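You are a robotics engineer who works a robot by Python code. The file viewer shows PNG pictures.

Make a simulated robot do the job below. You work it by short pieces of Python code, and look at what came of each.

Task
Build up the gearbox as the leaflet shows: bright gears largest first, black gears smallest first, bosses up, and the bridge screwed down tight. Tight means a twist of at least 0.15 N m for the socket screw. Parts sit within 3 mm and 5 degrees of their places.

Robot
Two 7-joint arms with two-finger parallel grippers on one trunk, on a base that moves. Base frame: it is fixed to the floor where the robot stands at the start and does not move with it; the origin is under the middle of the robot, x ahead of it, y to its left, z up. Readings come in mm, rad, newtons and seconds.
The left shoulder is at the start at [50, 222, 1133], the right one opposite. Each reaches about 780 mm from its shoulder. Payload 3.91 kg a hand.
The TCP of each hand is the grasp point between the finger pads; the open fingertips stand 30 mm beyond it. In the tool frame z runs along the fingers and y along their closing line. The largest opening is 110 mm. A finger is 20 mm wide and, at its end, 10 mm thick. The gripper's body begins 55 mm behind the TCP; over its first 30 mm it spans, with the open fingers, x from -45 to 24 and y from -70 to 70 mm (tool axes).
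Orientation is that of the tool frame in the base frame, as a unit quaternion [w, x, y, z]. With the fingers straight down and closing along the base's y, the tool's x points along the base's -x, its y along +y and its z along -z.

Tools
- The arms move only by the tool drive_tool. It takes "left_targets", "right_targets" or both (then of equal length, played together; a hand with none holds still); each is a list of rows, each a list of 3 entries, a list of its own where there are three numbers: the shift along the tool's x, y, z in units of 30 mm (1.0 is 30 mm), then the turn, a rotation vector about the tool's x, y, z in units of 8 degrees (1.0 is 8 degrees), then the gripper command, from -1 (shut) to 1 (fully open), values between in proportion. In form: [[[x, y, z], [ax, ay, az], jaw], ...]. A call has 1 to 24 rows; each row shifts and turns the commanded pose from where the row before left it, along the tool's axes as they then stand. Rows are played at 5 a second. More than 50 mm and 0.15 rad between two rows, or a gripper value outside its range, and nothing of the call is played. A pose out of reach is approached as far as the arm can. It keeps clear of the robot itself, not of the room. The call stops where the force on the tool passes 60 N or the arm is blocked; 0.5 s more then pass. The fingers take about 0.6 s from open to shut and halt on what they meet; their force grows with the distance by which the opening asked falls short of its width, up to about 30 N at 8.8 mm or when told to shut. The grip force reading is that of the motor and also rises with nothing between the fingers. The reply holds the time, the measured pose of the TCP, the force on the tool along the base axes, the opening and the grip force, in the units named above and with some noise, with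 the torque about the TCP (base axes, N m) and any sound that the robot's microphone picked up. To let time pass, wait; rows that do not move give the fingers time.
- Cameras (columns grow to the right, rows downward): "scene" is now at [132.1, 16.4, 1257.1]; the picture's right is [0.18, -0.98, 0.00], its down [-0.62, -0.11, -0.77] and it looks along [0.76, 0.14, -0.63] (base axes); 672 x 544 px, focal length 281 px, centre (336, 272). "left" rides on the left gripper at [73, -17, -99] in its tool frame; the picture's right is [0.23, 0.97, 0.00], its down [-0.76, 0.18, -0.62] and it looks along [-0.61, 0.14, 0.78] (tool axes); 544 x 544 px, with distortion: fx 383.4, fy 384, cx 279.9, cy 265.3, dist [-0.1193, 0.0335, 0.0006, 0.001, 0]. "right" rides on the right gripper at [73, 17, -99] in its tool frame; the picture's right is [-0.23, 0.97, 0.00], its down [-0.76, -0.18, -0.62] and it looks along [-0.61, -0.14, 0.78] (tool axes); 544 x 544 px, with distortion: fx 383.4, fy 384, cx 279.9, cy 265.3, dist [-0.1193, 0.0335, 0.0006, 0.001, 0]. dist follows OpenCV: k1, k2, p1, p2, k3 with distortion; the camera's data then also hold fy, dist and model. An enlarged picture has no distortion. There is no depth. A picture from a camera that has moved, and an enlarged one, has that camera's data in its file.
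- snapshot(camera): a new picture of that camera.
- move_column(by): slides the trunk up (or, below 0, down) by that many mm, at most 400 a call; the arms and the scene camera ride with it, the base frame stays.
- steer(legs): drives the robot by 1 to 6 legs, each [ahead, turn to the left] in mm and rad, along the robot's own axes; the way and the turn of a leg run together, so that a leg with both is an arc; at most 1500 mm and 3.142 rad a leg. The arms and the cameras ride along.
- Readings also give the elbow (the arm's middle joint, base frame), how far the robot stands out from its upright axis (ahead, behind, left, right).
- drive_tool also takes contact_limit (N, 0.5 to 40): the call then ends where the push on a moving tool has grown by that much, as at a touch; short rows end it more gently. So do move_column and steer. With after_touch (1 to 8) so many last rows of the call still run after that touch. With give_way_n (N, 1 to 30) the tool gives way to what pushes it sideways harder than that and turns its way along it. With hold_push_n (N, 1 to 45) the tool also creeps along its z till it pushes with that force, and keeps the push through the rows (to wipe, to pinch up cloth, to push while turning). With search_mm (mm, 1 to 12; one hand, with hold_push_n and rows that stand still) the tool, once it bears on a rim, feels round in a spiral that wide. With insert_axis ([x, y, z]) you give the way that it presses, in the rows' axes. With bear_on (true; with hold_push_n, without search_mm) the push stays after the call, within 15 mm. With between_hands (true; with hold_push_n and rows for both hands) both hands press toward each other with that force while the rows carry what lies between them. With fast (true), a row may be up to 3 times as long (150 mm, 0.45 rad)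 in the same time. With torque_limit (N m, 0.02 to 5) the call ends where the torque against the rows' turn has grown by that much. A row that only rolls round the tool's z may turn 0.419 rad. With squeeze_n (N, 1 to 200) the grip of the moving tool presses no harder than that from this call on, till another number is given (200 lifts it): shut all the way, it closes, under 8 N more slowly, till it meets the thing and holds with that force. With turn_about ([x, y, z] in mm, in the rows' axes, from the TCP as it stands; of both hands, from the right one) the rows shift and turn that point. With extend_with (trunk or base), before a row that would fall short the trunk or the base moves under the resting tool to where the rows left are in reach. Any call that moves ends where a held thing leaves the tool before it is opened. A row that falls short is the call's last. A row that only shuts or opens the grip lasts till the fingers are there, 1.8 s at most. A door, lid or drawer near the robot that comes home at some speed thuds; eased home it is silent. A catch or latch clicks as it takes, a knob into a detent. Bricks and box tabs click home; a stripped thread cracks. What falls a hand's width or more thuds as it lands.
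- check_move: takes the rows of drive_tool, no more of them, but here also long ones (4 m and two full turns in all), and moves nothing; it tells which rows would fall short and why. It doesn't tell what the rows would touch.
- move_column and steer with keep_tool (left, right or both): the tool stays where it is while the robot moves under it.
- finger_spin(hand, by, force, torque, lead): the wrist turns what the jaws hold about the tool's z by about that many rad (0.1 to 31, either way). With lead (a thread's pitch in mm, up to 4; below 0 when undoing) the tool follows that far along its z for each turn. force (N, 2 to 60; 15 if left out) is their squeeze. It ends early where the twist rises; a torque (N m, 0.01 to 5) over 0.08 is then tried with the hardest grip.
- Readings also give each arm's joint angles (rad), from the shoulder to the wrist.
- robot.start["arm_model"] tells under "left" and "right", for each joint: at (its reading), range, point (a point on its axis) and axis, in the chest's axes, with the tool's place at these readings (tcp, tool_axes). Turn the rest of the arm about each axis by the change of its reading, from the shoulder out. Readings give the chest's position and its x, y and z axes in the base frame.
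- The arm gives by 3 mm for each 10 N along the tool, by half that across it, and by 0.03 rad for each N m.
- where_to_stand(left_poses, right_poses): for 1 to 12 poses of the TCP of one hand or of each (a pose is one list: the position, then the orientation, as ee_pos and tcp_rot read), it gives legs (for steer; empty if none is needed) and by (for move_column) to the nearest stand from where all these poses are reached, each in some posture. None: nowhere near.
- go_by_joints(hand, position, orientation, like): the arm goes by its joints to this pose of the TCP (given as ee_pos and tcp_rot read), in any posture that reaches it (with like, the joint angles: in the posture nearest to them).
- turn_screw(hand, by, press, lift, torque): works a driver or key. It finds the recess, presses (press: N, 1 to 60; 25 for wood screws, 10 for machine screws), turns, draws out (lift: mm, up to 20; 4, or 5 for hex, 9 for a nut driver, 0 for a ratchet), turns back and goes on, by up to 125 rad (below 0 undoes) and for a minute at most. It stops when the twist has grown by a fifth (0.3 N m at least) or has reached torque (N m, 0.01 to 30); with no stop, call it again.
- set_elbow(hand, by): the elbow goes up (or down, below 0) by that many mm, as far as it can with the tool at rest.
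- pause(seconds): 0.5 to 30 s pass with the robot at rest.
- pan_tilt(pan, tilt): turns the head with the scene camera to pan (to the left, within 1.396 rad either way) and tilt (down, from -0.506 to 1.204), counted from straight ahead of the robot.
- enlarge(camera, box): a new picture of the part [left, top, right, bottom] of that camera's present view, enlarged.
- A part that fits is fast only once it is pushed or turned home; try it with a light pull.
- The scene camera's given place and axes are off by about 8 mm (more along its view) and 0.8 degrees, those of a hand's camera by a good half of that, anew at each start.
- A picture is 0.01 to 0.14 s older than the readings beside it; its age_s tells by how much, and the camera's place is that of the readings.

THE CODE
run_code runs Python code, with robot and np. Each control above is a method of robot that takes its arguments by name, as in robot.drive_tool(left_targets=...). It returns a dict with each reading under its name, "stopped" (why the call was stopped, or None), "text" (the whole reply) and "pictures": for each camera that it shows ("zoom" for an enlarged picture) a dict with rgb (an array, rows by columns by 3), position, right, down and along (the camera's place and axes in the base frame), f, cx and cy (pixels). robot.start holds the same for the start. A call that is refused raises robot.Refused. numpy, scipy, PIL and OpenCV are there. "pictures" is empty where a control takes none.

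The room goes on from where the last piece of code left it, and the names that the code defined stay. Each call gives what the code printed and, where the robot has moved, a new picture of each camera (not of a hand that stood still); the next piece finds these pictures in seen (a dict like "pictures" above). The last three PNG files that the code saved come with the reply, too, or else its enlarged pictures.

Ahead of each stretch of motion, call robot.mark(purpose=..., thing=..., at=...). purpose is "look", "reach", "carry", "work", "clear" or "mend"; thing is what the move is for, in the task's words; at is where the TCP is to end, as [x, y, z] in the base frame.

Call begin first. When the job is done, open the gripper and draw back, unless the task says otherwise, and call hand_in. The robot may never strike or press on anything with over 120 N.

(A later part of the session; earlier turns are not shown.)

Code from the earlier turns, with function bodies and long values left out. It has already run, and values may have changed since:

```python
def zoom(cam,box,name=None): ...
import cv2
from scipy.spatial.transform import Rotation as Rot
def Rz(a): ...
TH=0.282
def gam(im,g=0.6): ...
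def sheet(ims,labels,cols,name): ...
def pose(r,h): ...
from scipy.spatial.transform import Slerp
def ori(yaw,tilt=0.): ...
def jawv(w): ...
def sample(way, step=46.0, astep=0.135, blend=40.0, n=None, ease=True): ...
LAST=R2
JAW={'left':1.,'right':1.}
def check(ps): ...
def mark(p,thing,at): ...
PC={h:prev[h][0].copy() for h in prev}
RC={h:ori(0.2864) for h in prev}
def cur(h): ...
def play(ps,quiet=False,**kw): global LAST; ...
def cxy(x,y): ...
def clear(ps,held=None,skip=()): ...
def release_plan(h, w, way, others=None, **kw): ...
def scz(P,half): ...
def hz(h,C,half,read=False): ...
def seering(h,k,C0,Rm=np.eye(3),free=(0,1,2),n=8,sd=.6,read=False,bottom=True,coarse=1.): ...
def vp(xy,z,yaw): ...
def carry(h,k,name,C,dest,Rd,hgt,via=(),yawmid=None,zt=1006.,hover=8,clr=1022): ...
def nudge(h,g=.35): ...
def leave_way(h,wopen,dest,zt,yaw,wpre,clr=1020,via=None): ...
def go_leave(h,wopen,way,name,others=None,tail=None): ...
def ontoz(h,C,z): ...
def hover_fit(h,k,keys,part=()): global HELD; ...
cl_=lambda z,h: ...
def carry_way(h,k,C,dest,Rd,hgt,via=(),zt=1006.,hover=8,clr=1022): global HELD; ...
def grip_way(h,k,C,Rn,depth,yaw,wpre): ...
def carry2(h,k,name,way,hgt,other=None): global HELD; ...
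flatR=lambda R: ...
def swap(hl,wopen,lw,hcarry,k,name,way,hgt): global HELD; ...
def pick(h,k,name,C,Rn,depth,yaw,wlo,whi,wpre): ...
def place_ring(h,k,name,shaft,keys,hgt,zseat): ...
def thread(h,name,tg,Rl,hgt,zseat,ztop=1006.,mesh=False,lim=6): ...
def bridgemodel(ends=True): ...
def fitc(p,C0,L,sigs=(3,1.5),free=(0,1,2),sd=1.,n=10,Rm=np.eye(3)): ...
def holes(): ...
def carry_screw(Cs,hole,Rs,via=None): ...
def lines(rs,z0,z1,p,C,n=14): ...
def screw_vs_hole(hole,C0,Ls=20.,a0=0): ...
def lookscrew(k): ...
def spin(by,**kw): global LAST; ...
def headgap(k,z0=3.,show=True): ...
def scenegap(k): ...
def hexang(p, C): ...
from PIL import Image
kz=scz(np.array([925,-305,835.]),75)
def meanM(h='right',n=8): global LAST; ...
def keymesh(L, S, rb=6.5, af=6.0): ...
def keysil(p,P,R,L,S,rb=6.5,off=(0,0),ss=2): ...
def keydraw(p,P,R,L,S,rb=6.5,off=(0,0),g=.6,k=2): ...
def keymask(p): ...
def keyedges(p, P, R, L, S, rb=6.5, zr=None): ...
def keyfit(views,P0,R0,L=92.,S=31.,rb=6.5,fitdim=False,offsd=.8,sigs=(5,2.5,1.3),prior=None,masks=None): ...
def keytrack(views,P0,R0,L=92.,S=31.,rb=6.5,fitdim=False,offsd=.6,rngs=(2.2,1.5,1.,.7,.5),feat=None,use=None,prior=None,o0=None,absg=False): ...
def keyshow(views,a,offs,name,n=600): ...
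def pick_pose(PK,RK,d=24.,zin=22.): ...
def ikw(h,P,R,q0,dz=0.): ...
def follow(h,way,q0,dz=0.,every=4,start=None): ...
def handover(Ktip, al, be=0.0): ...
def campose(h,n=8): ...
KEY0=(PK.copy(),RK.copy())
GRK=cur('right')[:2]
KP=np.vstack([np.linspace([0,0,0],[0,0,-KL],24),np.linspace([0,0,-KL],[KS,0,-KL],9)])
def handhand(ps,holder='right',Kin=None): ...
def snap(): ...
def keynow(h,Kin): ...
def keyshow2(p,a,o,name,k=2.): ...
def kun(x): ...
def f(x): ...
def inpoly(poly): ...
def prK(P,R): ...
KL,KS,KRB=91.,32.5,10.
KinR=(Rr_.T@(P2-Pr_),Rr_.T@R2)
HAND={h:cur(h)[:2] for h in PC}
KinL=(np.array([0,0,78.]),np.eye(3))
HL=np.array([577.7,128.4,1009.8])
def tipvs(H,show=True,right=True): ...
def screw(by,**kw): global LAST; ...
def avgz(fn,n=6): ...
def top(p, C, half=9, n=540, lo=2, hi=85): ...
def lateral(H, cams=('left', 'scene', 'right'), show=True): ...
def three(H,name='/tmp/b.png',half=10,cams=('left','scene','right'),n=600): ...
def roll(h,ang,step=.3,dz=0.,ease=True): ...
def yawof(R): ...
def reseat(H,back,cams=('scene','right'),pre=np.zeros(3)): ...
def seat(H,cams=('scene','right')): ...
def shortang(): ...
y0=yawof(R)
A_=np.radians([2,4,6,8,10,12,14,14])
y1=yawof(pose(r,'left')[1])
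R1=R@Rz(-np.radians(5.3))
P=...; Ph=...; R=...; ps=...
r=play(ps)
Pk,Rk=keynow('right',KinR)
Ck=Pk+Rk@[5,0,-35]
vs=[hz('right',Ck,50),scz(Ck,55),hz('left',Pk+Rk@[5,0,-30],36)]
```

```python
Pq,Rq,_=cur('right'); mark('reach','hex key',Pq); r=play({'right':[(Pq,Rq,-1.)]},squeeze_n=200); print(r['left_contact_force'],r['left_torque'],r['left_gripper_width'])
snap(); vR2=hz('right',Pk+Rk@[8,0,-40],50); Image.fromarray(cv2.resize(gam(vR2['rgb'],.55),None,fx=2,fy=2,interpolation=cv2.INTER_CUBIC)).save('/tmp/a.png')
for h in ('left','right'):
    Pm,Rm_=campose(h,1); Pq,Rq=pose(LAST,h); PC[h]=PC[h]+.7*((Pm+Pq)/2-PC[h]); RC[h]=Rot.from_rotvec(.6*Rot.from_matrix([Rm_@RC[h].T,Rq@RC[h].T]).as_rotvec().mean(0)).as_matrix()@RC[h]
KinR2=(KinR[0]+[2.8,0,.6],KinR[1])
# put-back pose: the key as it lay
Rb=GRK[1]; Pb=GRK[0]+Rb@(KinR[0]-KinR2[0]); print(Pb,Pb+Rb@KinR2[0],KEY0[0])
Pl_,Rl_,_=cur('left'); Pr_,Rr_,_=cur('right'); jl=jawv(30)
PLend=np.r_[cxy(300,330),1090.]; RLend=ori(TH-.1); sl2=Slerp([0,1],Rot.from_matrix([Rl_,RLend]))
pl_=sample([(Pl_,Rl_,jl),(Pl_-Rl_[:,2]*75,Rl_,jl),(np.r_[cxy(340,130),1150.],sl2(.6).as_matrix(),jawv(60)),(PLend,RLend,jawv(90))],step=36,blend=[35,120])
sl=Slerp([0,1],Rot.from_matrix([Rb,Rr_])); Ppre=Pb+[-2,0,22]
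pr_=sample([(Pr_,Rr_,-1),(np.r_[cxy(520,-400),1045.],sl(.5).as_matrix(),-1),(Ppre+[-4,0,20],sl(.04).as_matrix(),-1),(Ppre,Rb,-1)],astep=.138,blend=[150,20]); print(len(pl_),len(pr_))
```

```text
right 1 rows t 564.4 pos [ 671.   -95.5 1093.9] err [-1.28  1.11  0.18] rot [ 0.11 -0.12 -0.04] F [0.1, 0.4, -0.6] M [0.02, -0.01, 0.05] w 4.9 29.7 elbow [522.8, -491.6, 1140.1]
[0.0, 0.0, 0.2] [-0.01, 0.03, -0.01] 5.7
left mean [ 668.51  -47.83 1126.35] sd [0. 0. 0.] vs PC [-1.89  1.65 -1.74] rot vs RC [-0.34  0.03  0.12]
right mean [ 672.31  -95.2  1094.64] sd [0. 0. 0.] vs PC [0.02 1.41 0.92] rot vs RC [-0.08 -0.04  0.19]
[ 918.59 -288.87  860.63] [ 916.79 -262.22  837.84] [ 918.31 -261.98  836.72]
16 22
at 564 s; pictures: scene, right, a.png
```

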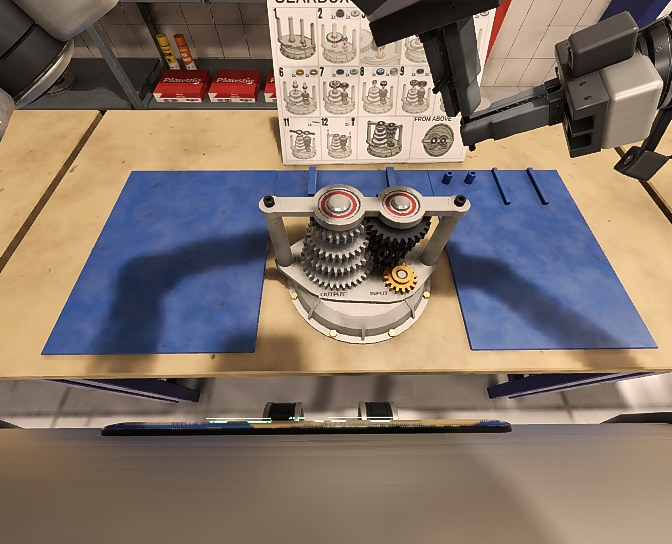

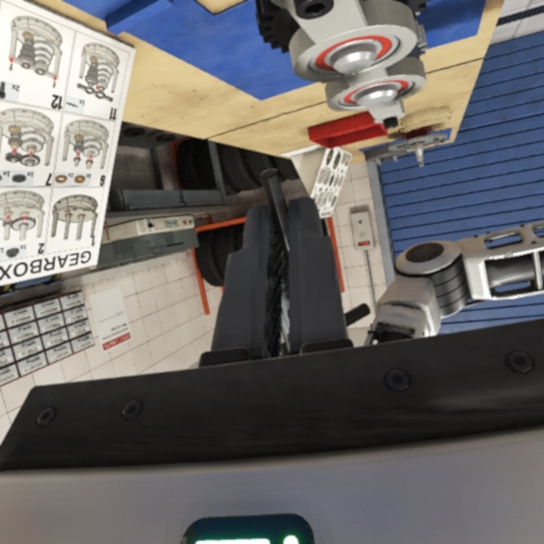

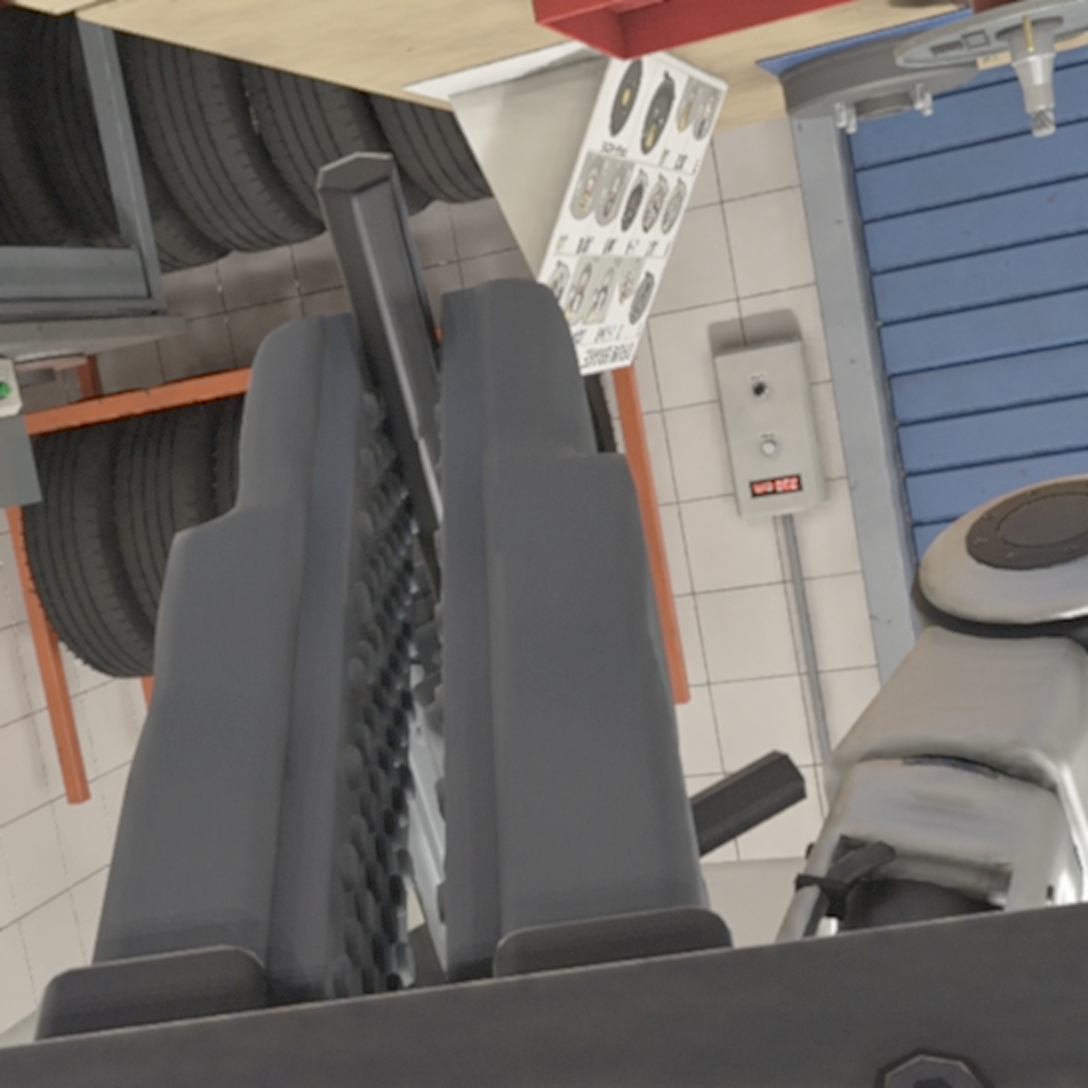

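```python
PR_=[(Pr_,Rr_,-1.)]*2+pr_; PL_=pl_+[pl_[-1]]*(len(PR_)-len(pl_)); ps={'left':PL_,'right':PR_}
j0=JAW['left']; JAW['left']=jl; print(handhand(ps,'right',KinR2)); print(check(ps)); print(clear(ps,{'right':KP@KinR2[1].T+KinR2[0]})); JAW['left']=j0
print(np.array([np.r_[p[0],q[0]] for p,q in zip(ps['left'],ps['right'])]).round())
# lowest point of key and fingers on the way
print([round(((KP@KinR2[1].T+KinR2[0])@p[1].T+p[0])[:,2].min()) for p in PR_])
```

```text
[[ 28.  57.  88. 122. 168. 221. 276. 331. 383. 429. 473. 514. 543. 574. 597. 606. 606. 606. 609. 616. 622. 631. 639. 643.]
 [ 11.  12.  34.  64. 120. 184. 252. 320. 388. 453. 508. 554. 598. 640. 673. 692. 699. 705. 712. 719. 727. 737. 742. 746.]]
every row is in reach
{'left': [(('finger', 'ringS'), 89.4), (('finger', 'inp'), 90.5), (('finger', 'br13'), 92.0), (('finger', 'br14'), 92.2), (('finger', 'Bs'), 93.0)], 'right': [(('held', 'headR'), 50.9), (('held', 'br17'), 57.7), (('finger', 'headR'), 58.3), (('held', 'br16'), 58.8), (('held', 'br15'), 61.5)]}
[[ 669.  -40. 1140.  672.  -96. 1094.]
 [ 669.  -24. 1166.  672.  -96. 1094.]
 [ 662.   -1. 1184.  681. -104. 1092.]
 [ 645.   27. 1183.  697. -119. 1088.]
 [ 626.   57. 1176.  716. -137. 1083.]
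 [ 606.   87. 1170.  735. -154. 1078.]
 [ 587.  118. 1163.  755. -172. 1073.]
 [ 568.  148. 1156.  774. -190. 1068.]
 [ 550.  179. 1148.  793. -207. 1063.]
 [ 532.  209. 1139.  810. -223. 1056.]
 [ 516.  239. 1130.  826. -237. 1048.]
 [ 500.  268. 1121.  840. -248. 1040.]
 [ 484.  299. 1111.  853. -259. 1030.]
 [ 467.  329. 1101.  864. -267. 1019.]
 [ 455.  352. 1093.  873. -274. 1008.]
 [ 451.  361. 1090.  881. -279.  995.]
 [ 451.  361. 1090.  887. -282.  982.]
 [ 451.  361. 1090.  892. -283.  967.]
 [ 451.  361. 1090.  897. -285.  952.]
 [ 451.  361. 1090.  902. -286.  937.]
 [ 451.  361. 1090.  907. -287.  921.]
 [ 451.  361. 1090.  912. -289.  902.]
 [ 451.  361. 1090.  915. -289.  890.]
 [ 451.  361. 1090.  917. -289.  883.]]
[1059, 1059, 1057, 1053, 1049, 1044, 1040, 1036, 1031, 1025, 1018, 1010, 1001, 991, 981, 969, 956, 942, 927, 913, 897, 873, 858, 850]
at 564 s; pictures: scene
```

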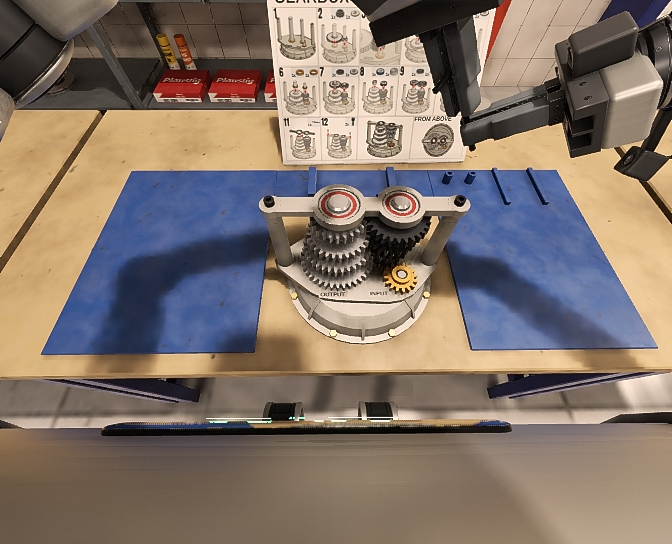

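```python
mark('clear','hex key',PLend); r=play({'left':[(Pl_,Rl_,jl)]})
if r['left_gripper_width']>24 and r['right_gripper_width']>4:
    mark('carry','hex key',Pb); r=play(ps); snap()
    Pm,Rm_=campose('right',1); Pq,Rq=pose(LAST,'right'); PC['right']=PC['right']+.85*((Pm+Pq)/2-PC['right']); RC['right']=Rot.from_rotvec(.6*Rot.from_matrix([Rm_@RC['right'].T,Rq@RC['right'].T]).as_rotvec().mean(0)).as_matrix()@RC['right']
    Pk,Rk=keynow('right',KinR2); Ck=Pk+Rk@[8,0,-45]
    keyshow([hz('right',Ck,60),scz(Ck,75)],(Pk,Rk,KL,KS,KRB),[0,0],'/tmp/a.png',700)
```

```text
left 1 rows t 565.0 pos [ 668.4  -49.7 1126.1] err [-1.27 -1.07 -0.55] rot [ 0.03 -0.27 -0.31] F [-0.5, 0.2, 0.7] M [0.03, 0.03, 0.01] w 30.6 0.0 elbow [523.6, 279.9, 1185.5]
left 24 rows t 570.4 pos [ 450.6  362.3 1088.8] err [ 0.03  0.85 -1.2 ] rot [ 0.02 -0.23  0.01] F [-0.4, -0.7, -0.5] M [0.02, 0.0, 0.0] w 89.7 0.1 elbow [213.7, 484.5, 1171.8]
right 24 rows t 570.4 pos [ 915.6 -290.1  882.7] err [-0.99 -1.23  0.07] rot [ 0.14 -0.08 -0.28] F [-0.3, 0.2, 0.1] M [0.01, 0.0, -0.01] w 5.2 30.2 elbow [615.4, -388.2, 1098.5]
right mean [ 916.78 -289.38  881.82] sd [0. 0. 0.] vs PC [ 0.19 -0.51 -0.81] rot vs RC [ 0.27 -0.13 -0.17]
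at 570 s; pictures: scene, right, left, a.png
```

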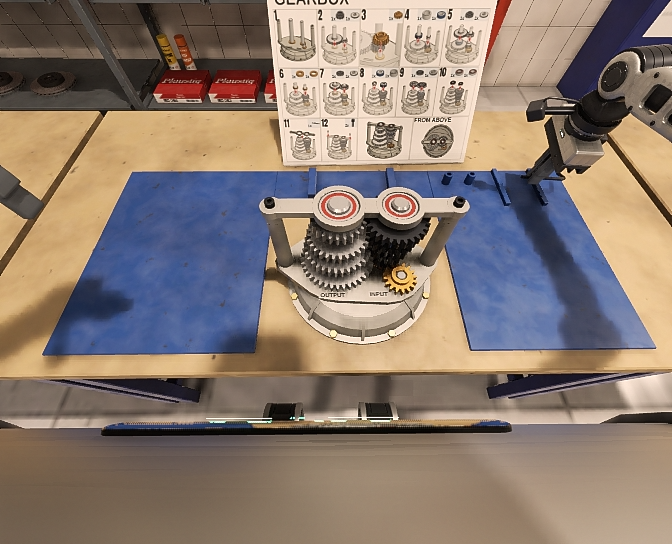

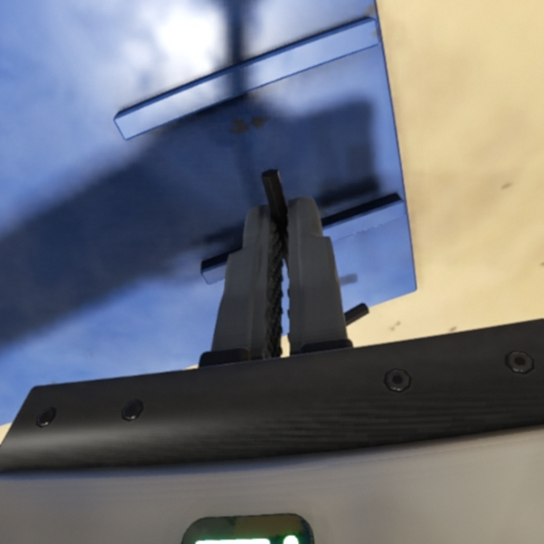

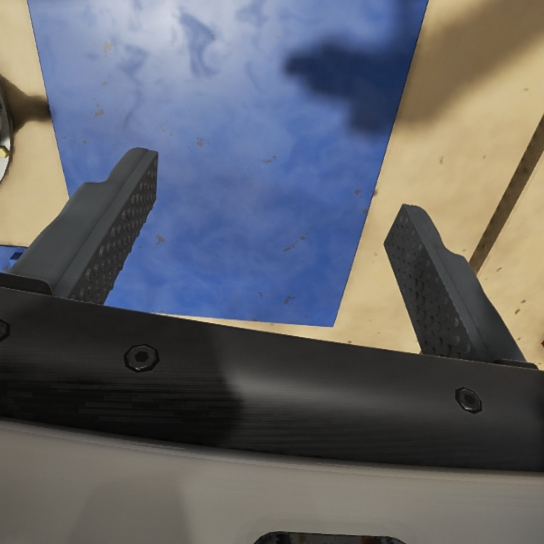

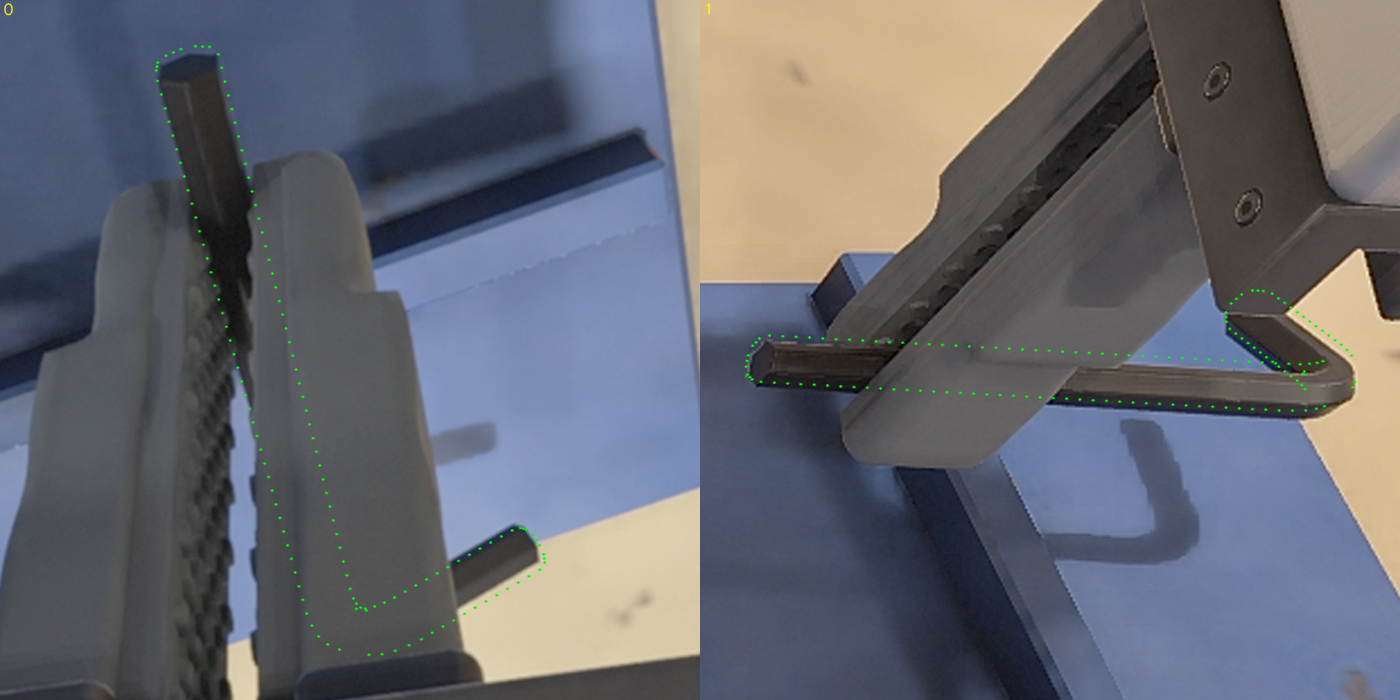

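```python
P,R,_=cur('right'); Pt=Pb+[.8,0,0]
ps={'right':[(Pt+[-.3,0,z],Rb,-1.) for z in (14,8,4,2,.5,-.8,-2,-3)]}
r=play(ps,contact_limit=2.); snap()
keyshow([hz('right',KEY0[0]+KEY0[1]@[8,0,-45],60),scz(KEY0[0]+KEY0[1]@[8,0,-45],75)],(KEY0[0],KEY0[1],KL,KS,KRB),[0,0],'/tmp/a.png',700)
```

```text
right 8 rows t 572.5 pos [ 918.6 -288.5  860.8] err [-0.49  0.37  3.17] rot [ 0.13 -0.08 -0.12] F [-0.3, 0.3, 0.2] M [-0.05, 0.02, -0.01] w 5.2 29.7 elbow [619.2, -382.9, 1092.3]
STOPPED stopped in row 7 (right hand): the force on the tool changed by as much as was asked; the commanded pose now lies on the row's line, as far along as the tool got
["stopped in row 7 (right hand): the force on the tool changed by as much as was asked; the commanded pose now lies on the row's line, as far along as the tool got"]
at 572 s; pictures: scene, right, a.png
```

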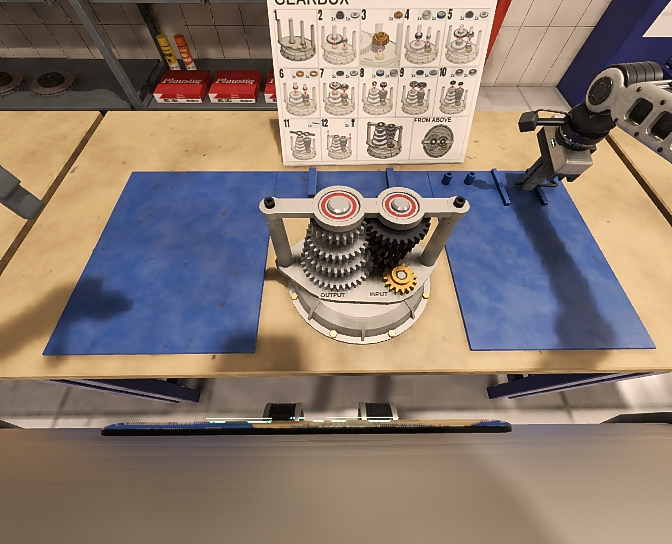

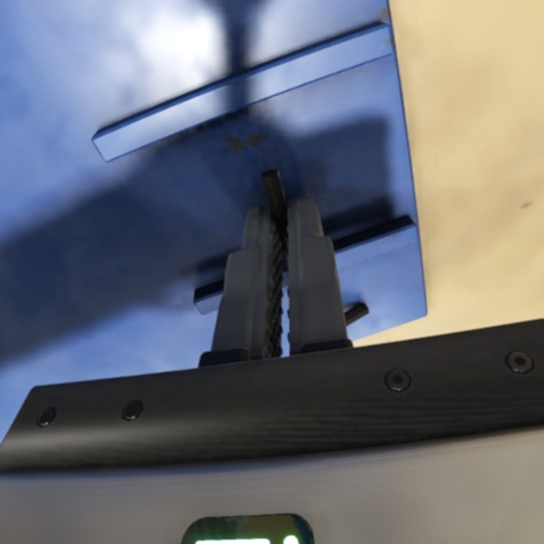

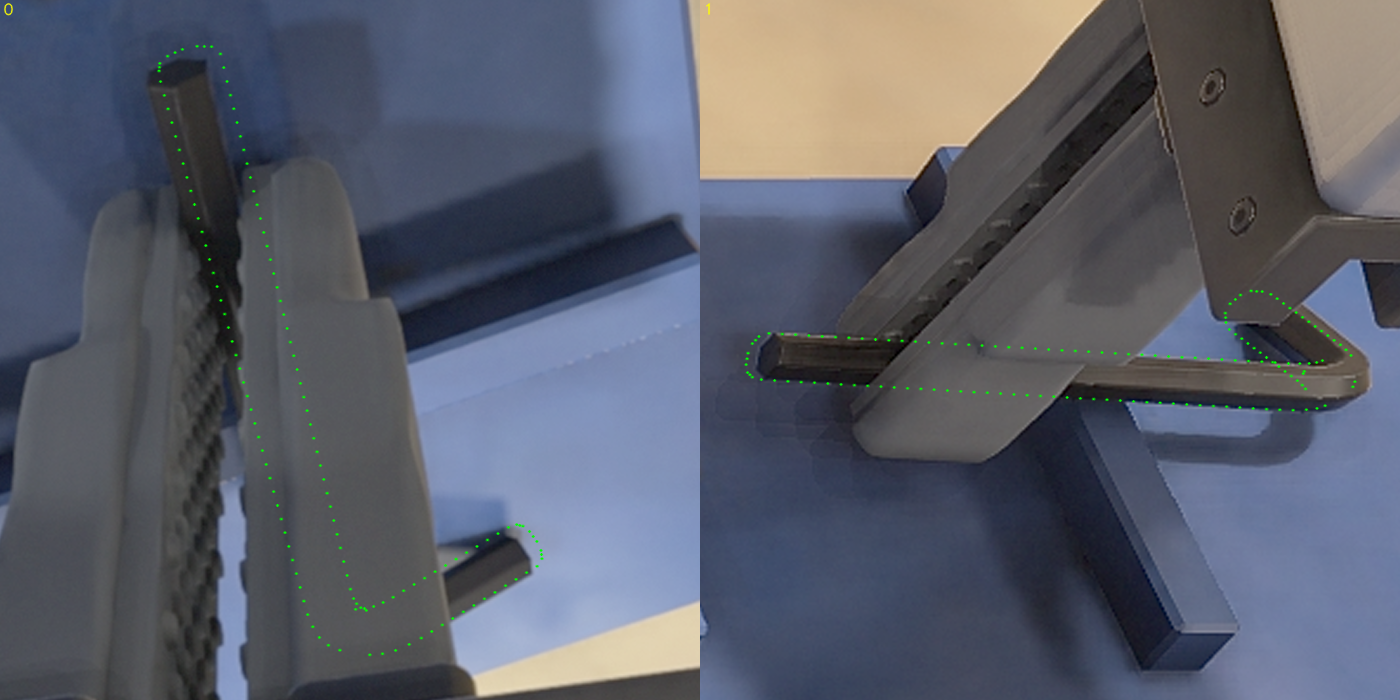

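```python
RC['right']=Rb; P,R,_=cur('right'); jw=jawv(22)
Pend=np.r_[cxy(380,-390),1060.]; Rend=ori(TH-1.2)
ps,cl=release_plan('right',22,[(P-R[:,2]*75,R,jawv(26)),(Pend,Rend,jawv(90))],blend=40,step=38); print(len(ps['right']),cl,check(ps))
mark('clear','hex key',Pend); r=play(ps); snap()
kz2=scz(np.array([925,-305,835.]),75); keyshow([kz,kz2],(KEY0[0],KEY0[1],KL,KS,KRB),[0,0],'/tmp/a.png',600)
g=scz(np.array([612,10,945.]),165); Image.fromarray(cv2.resize(gam(g['rgb'],.7),None,fx=2,fy=2,interpolation=cv2.INTER_CUBIC)).save('/tmp/b.png')
scenegap('postR'); scenegap('postL')
lf=zoom('scene',[262,0,492,172]); Image.fromarray(cv2.resize(lf['rgb'],None,fx=2,fy=2,interpolation=cv2.INTER_CUBIC)).save('/tmp/c.png')
```

```text
10 {'right': [(('cam', 'leaflet'), 65.2), (('body', 'leaflet'), 88.6), (('finger', 'hold1'), 99.7), (('finger', 'leaflet'), 105.0), (('cam', 'hold1'), 106.8)]} every row is in reach
right 10 rows t 575.1 pos [ 731.5 -307.5 1060. ] err [ 0.65 -0.94  0.  ] rot [-0.1  -0.21 -0.12] F [0.2, 0.0, 0.3] M [0.04, 0.0, 0.03] w 89.9 0.1 elbow [527.1, -493.0, 1162.2]
postR end off [-0.5 -0.3  0. ] head [0.09 0.3  7.8 ] gap -0.2
postL end off [-0.27 -0.4   0.  ] head [-0.15  0.22  8.11] gap 0.11
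at 575 s; pictures: scene, right, a.png, b.png, c.png
```

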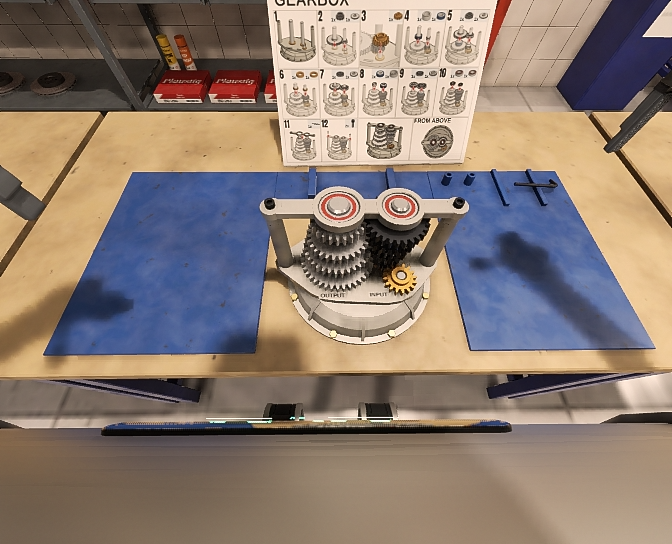

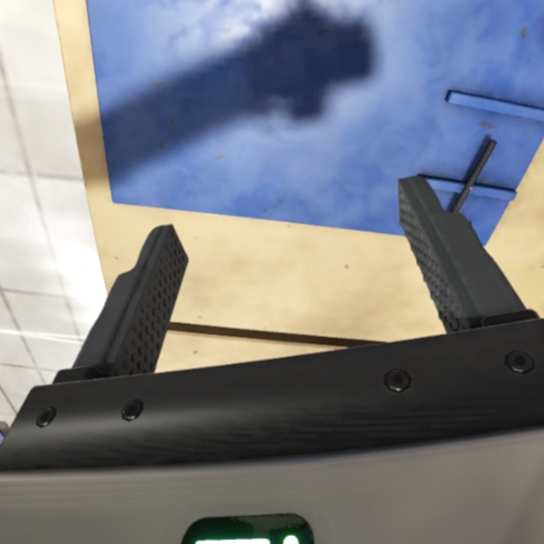

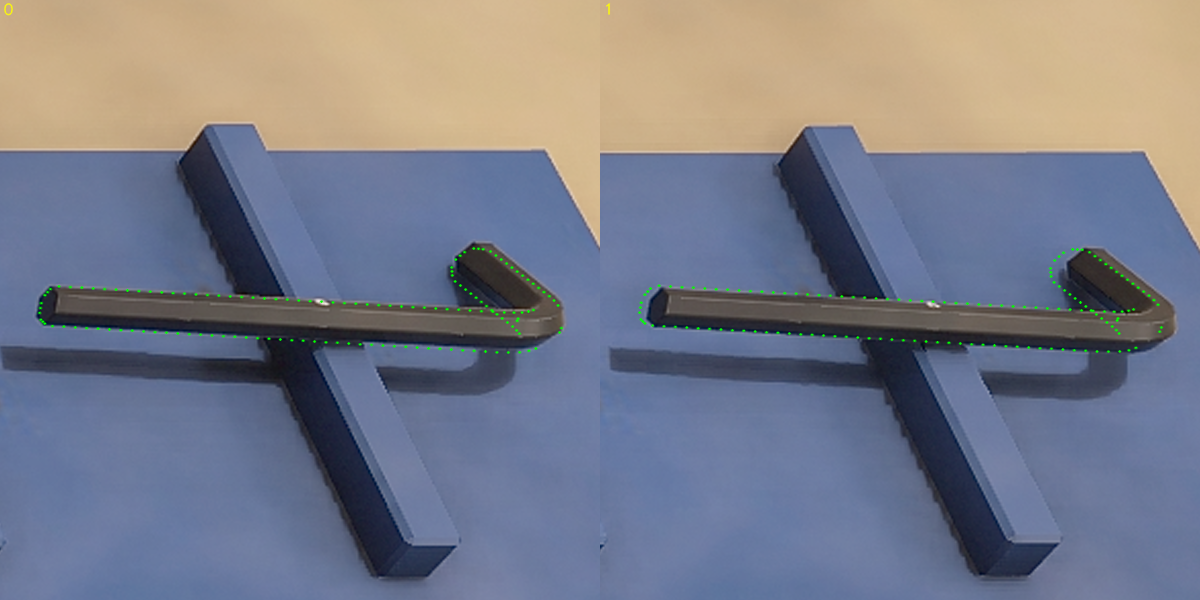

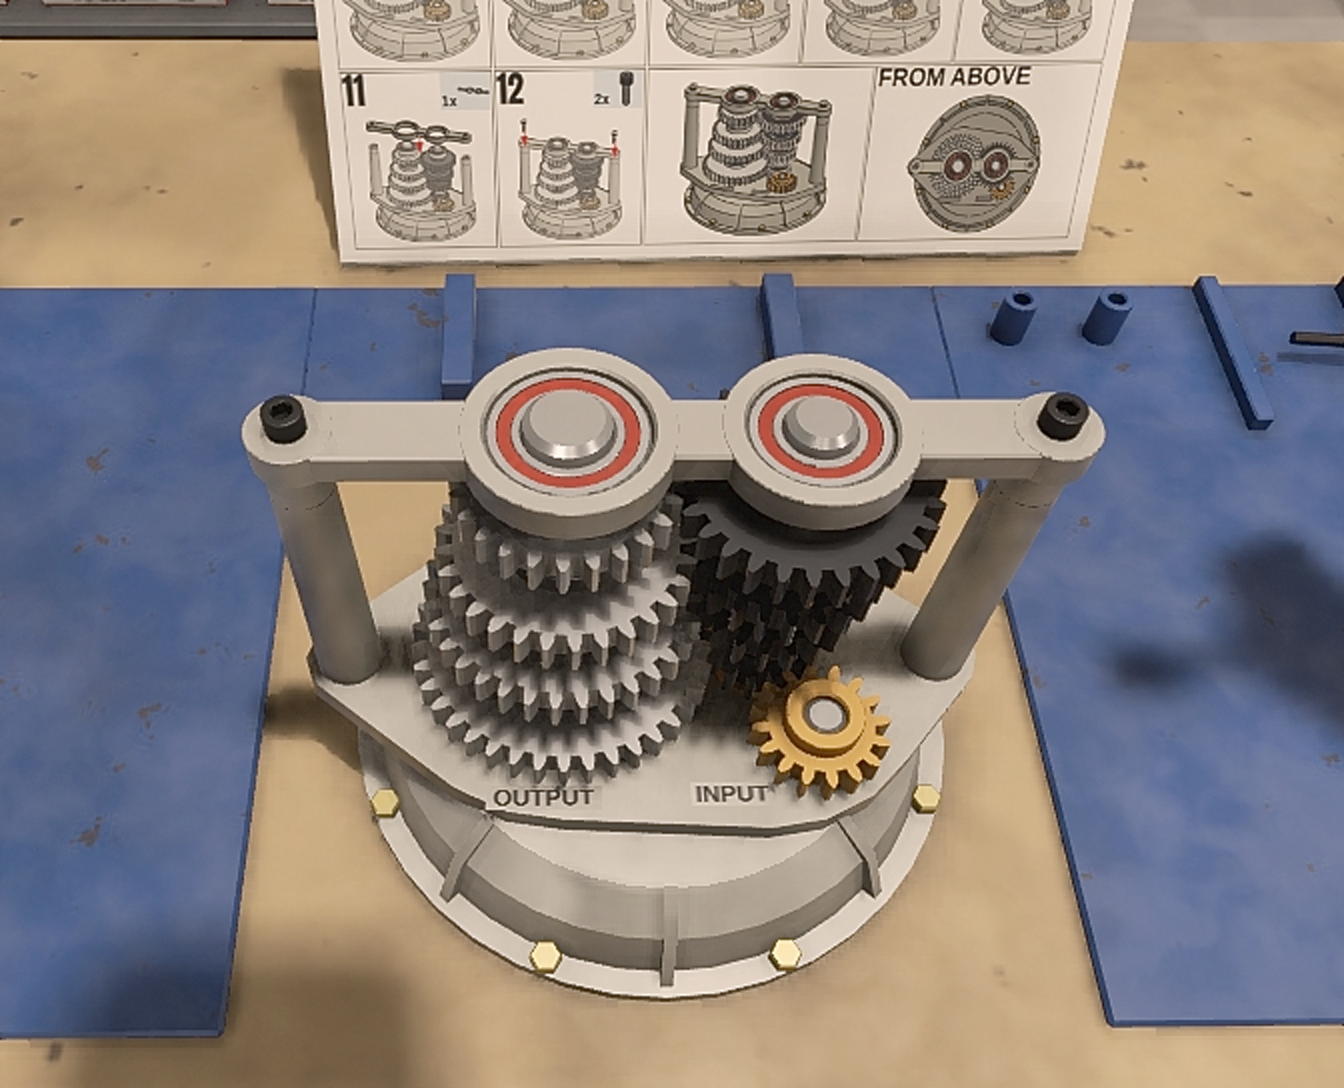

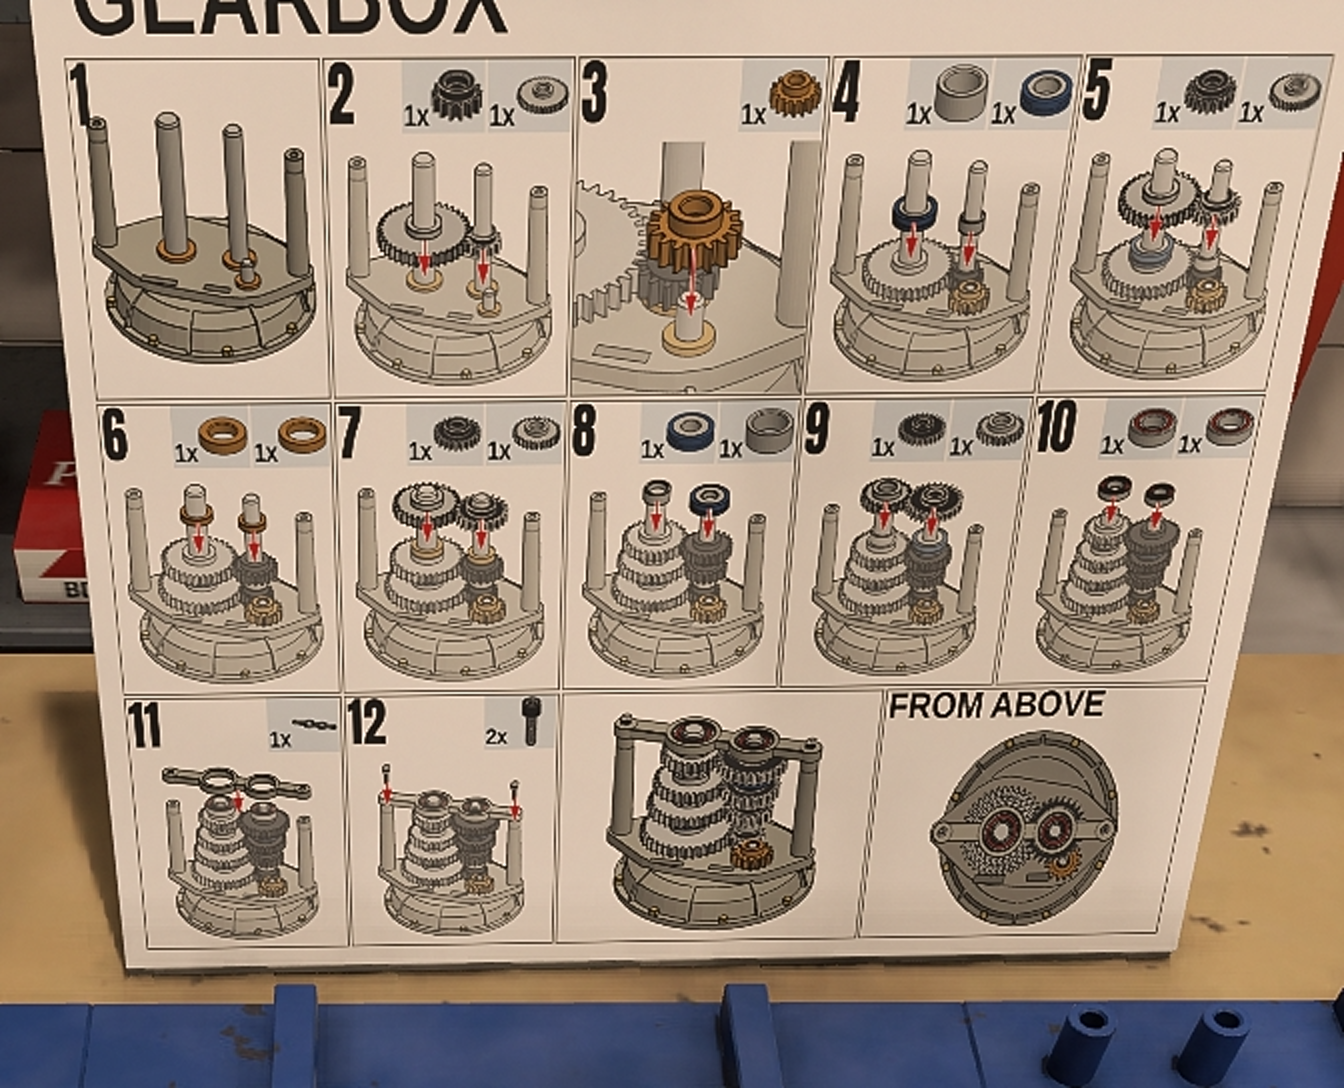

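```python
ims=[]
for H,exp in ((np.array([646.6,-98.8,1009.7]),38),(HL,6)):
    pc=avgz(lambda:scz(H,14),4); h_=hexang(pc,H); print(h_[:3],'expected about',exp); ims.append(top(pc,h_[0]))
sheet(ims,['right screw','left screw'],2,'/tmp/a.png'); print(LAST['left_gripper_width'],LAST['right_gripper_width'])
```

```text
(array([ 646.34,  -98.67, 1009.7 ]), np.float64(42.87718255298121), np.float64(0.727684983516709)) expected about 38
(array([ 577.65,  128.34, 1009.8 ]), np.float64(12.996434088321621), np.float64(0.6882615098947614)) expected about 6
89.7 89.9
at 575 s; pictures: a.png
```

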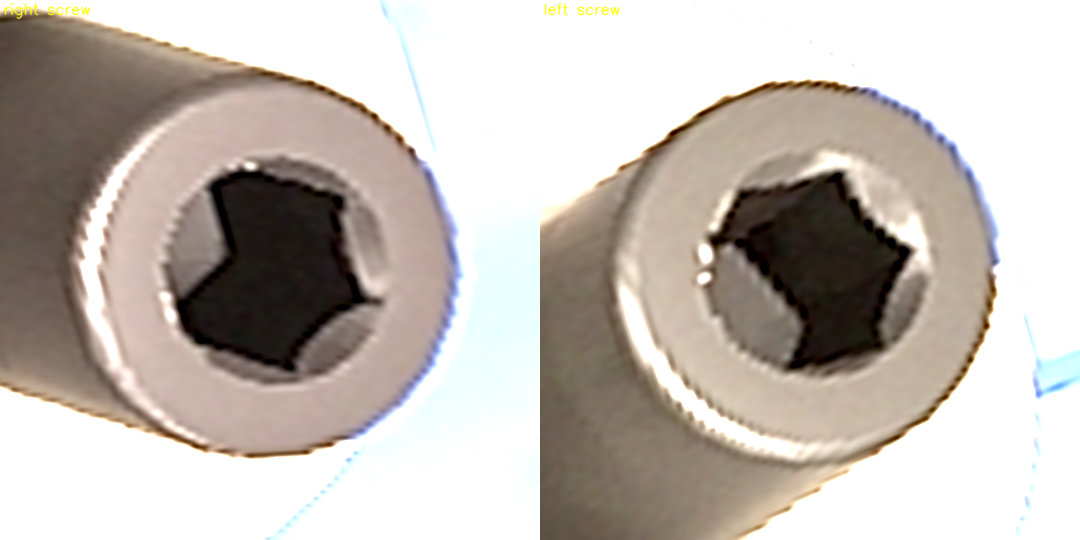

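Request:
hand_in()

```text
Handed in.
```

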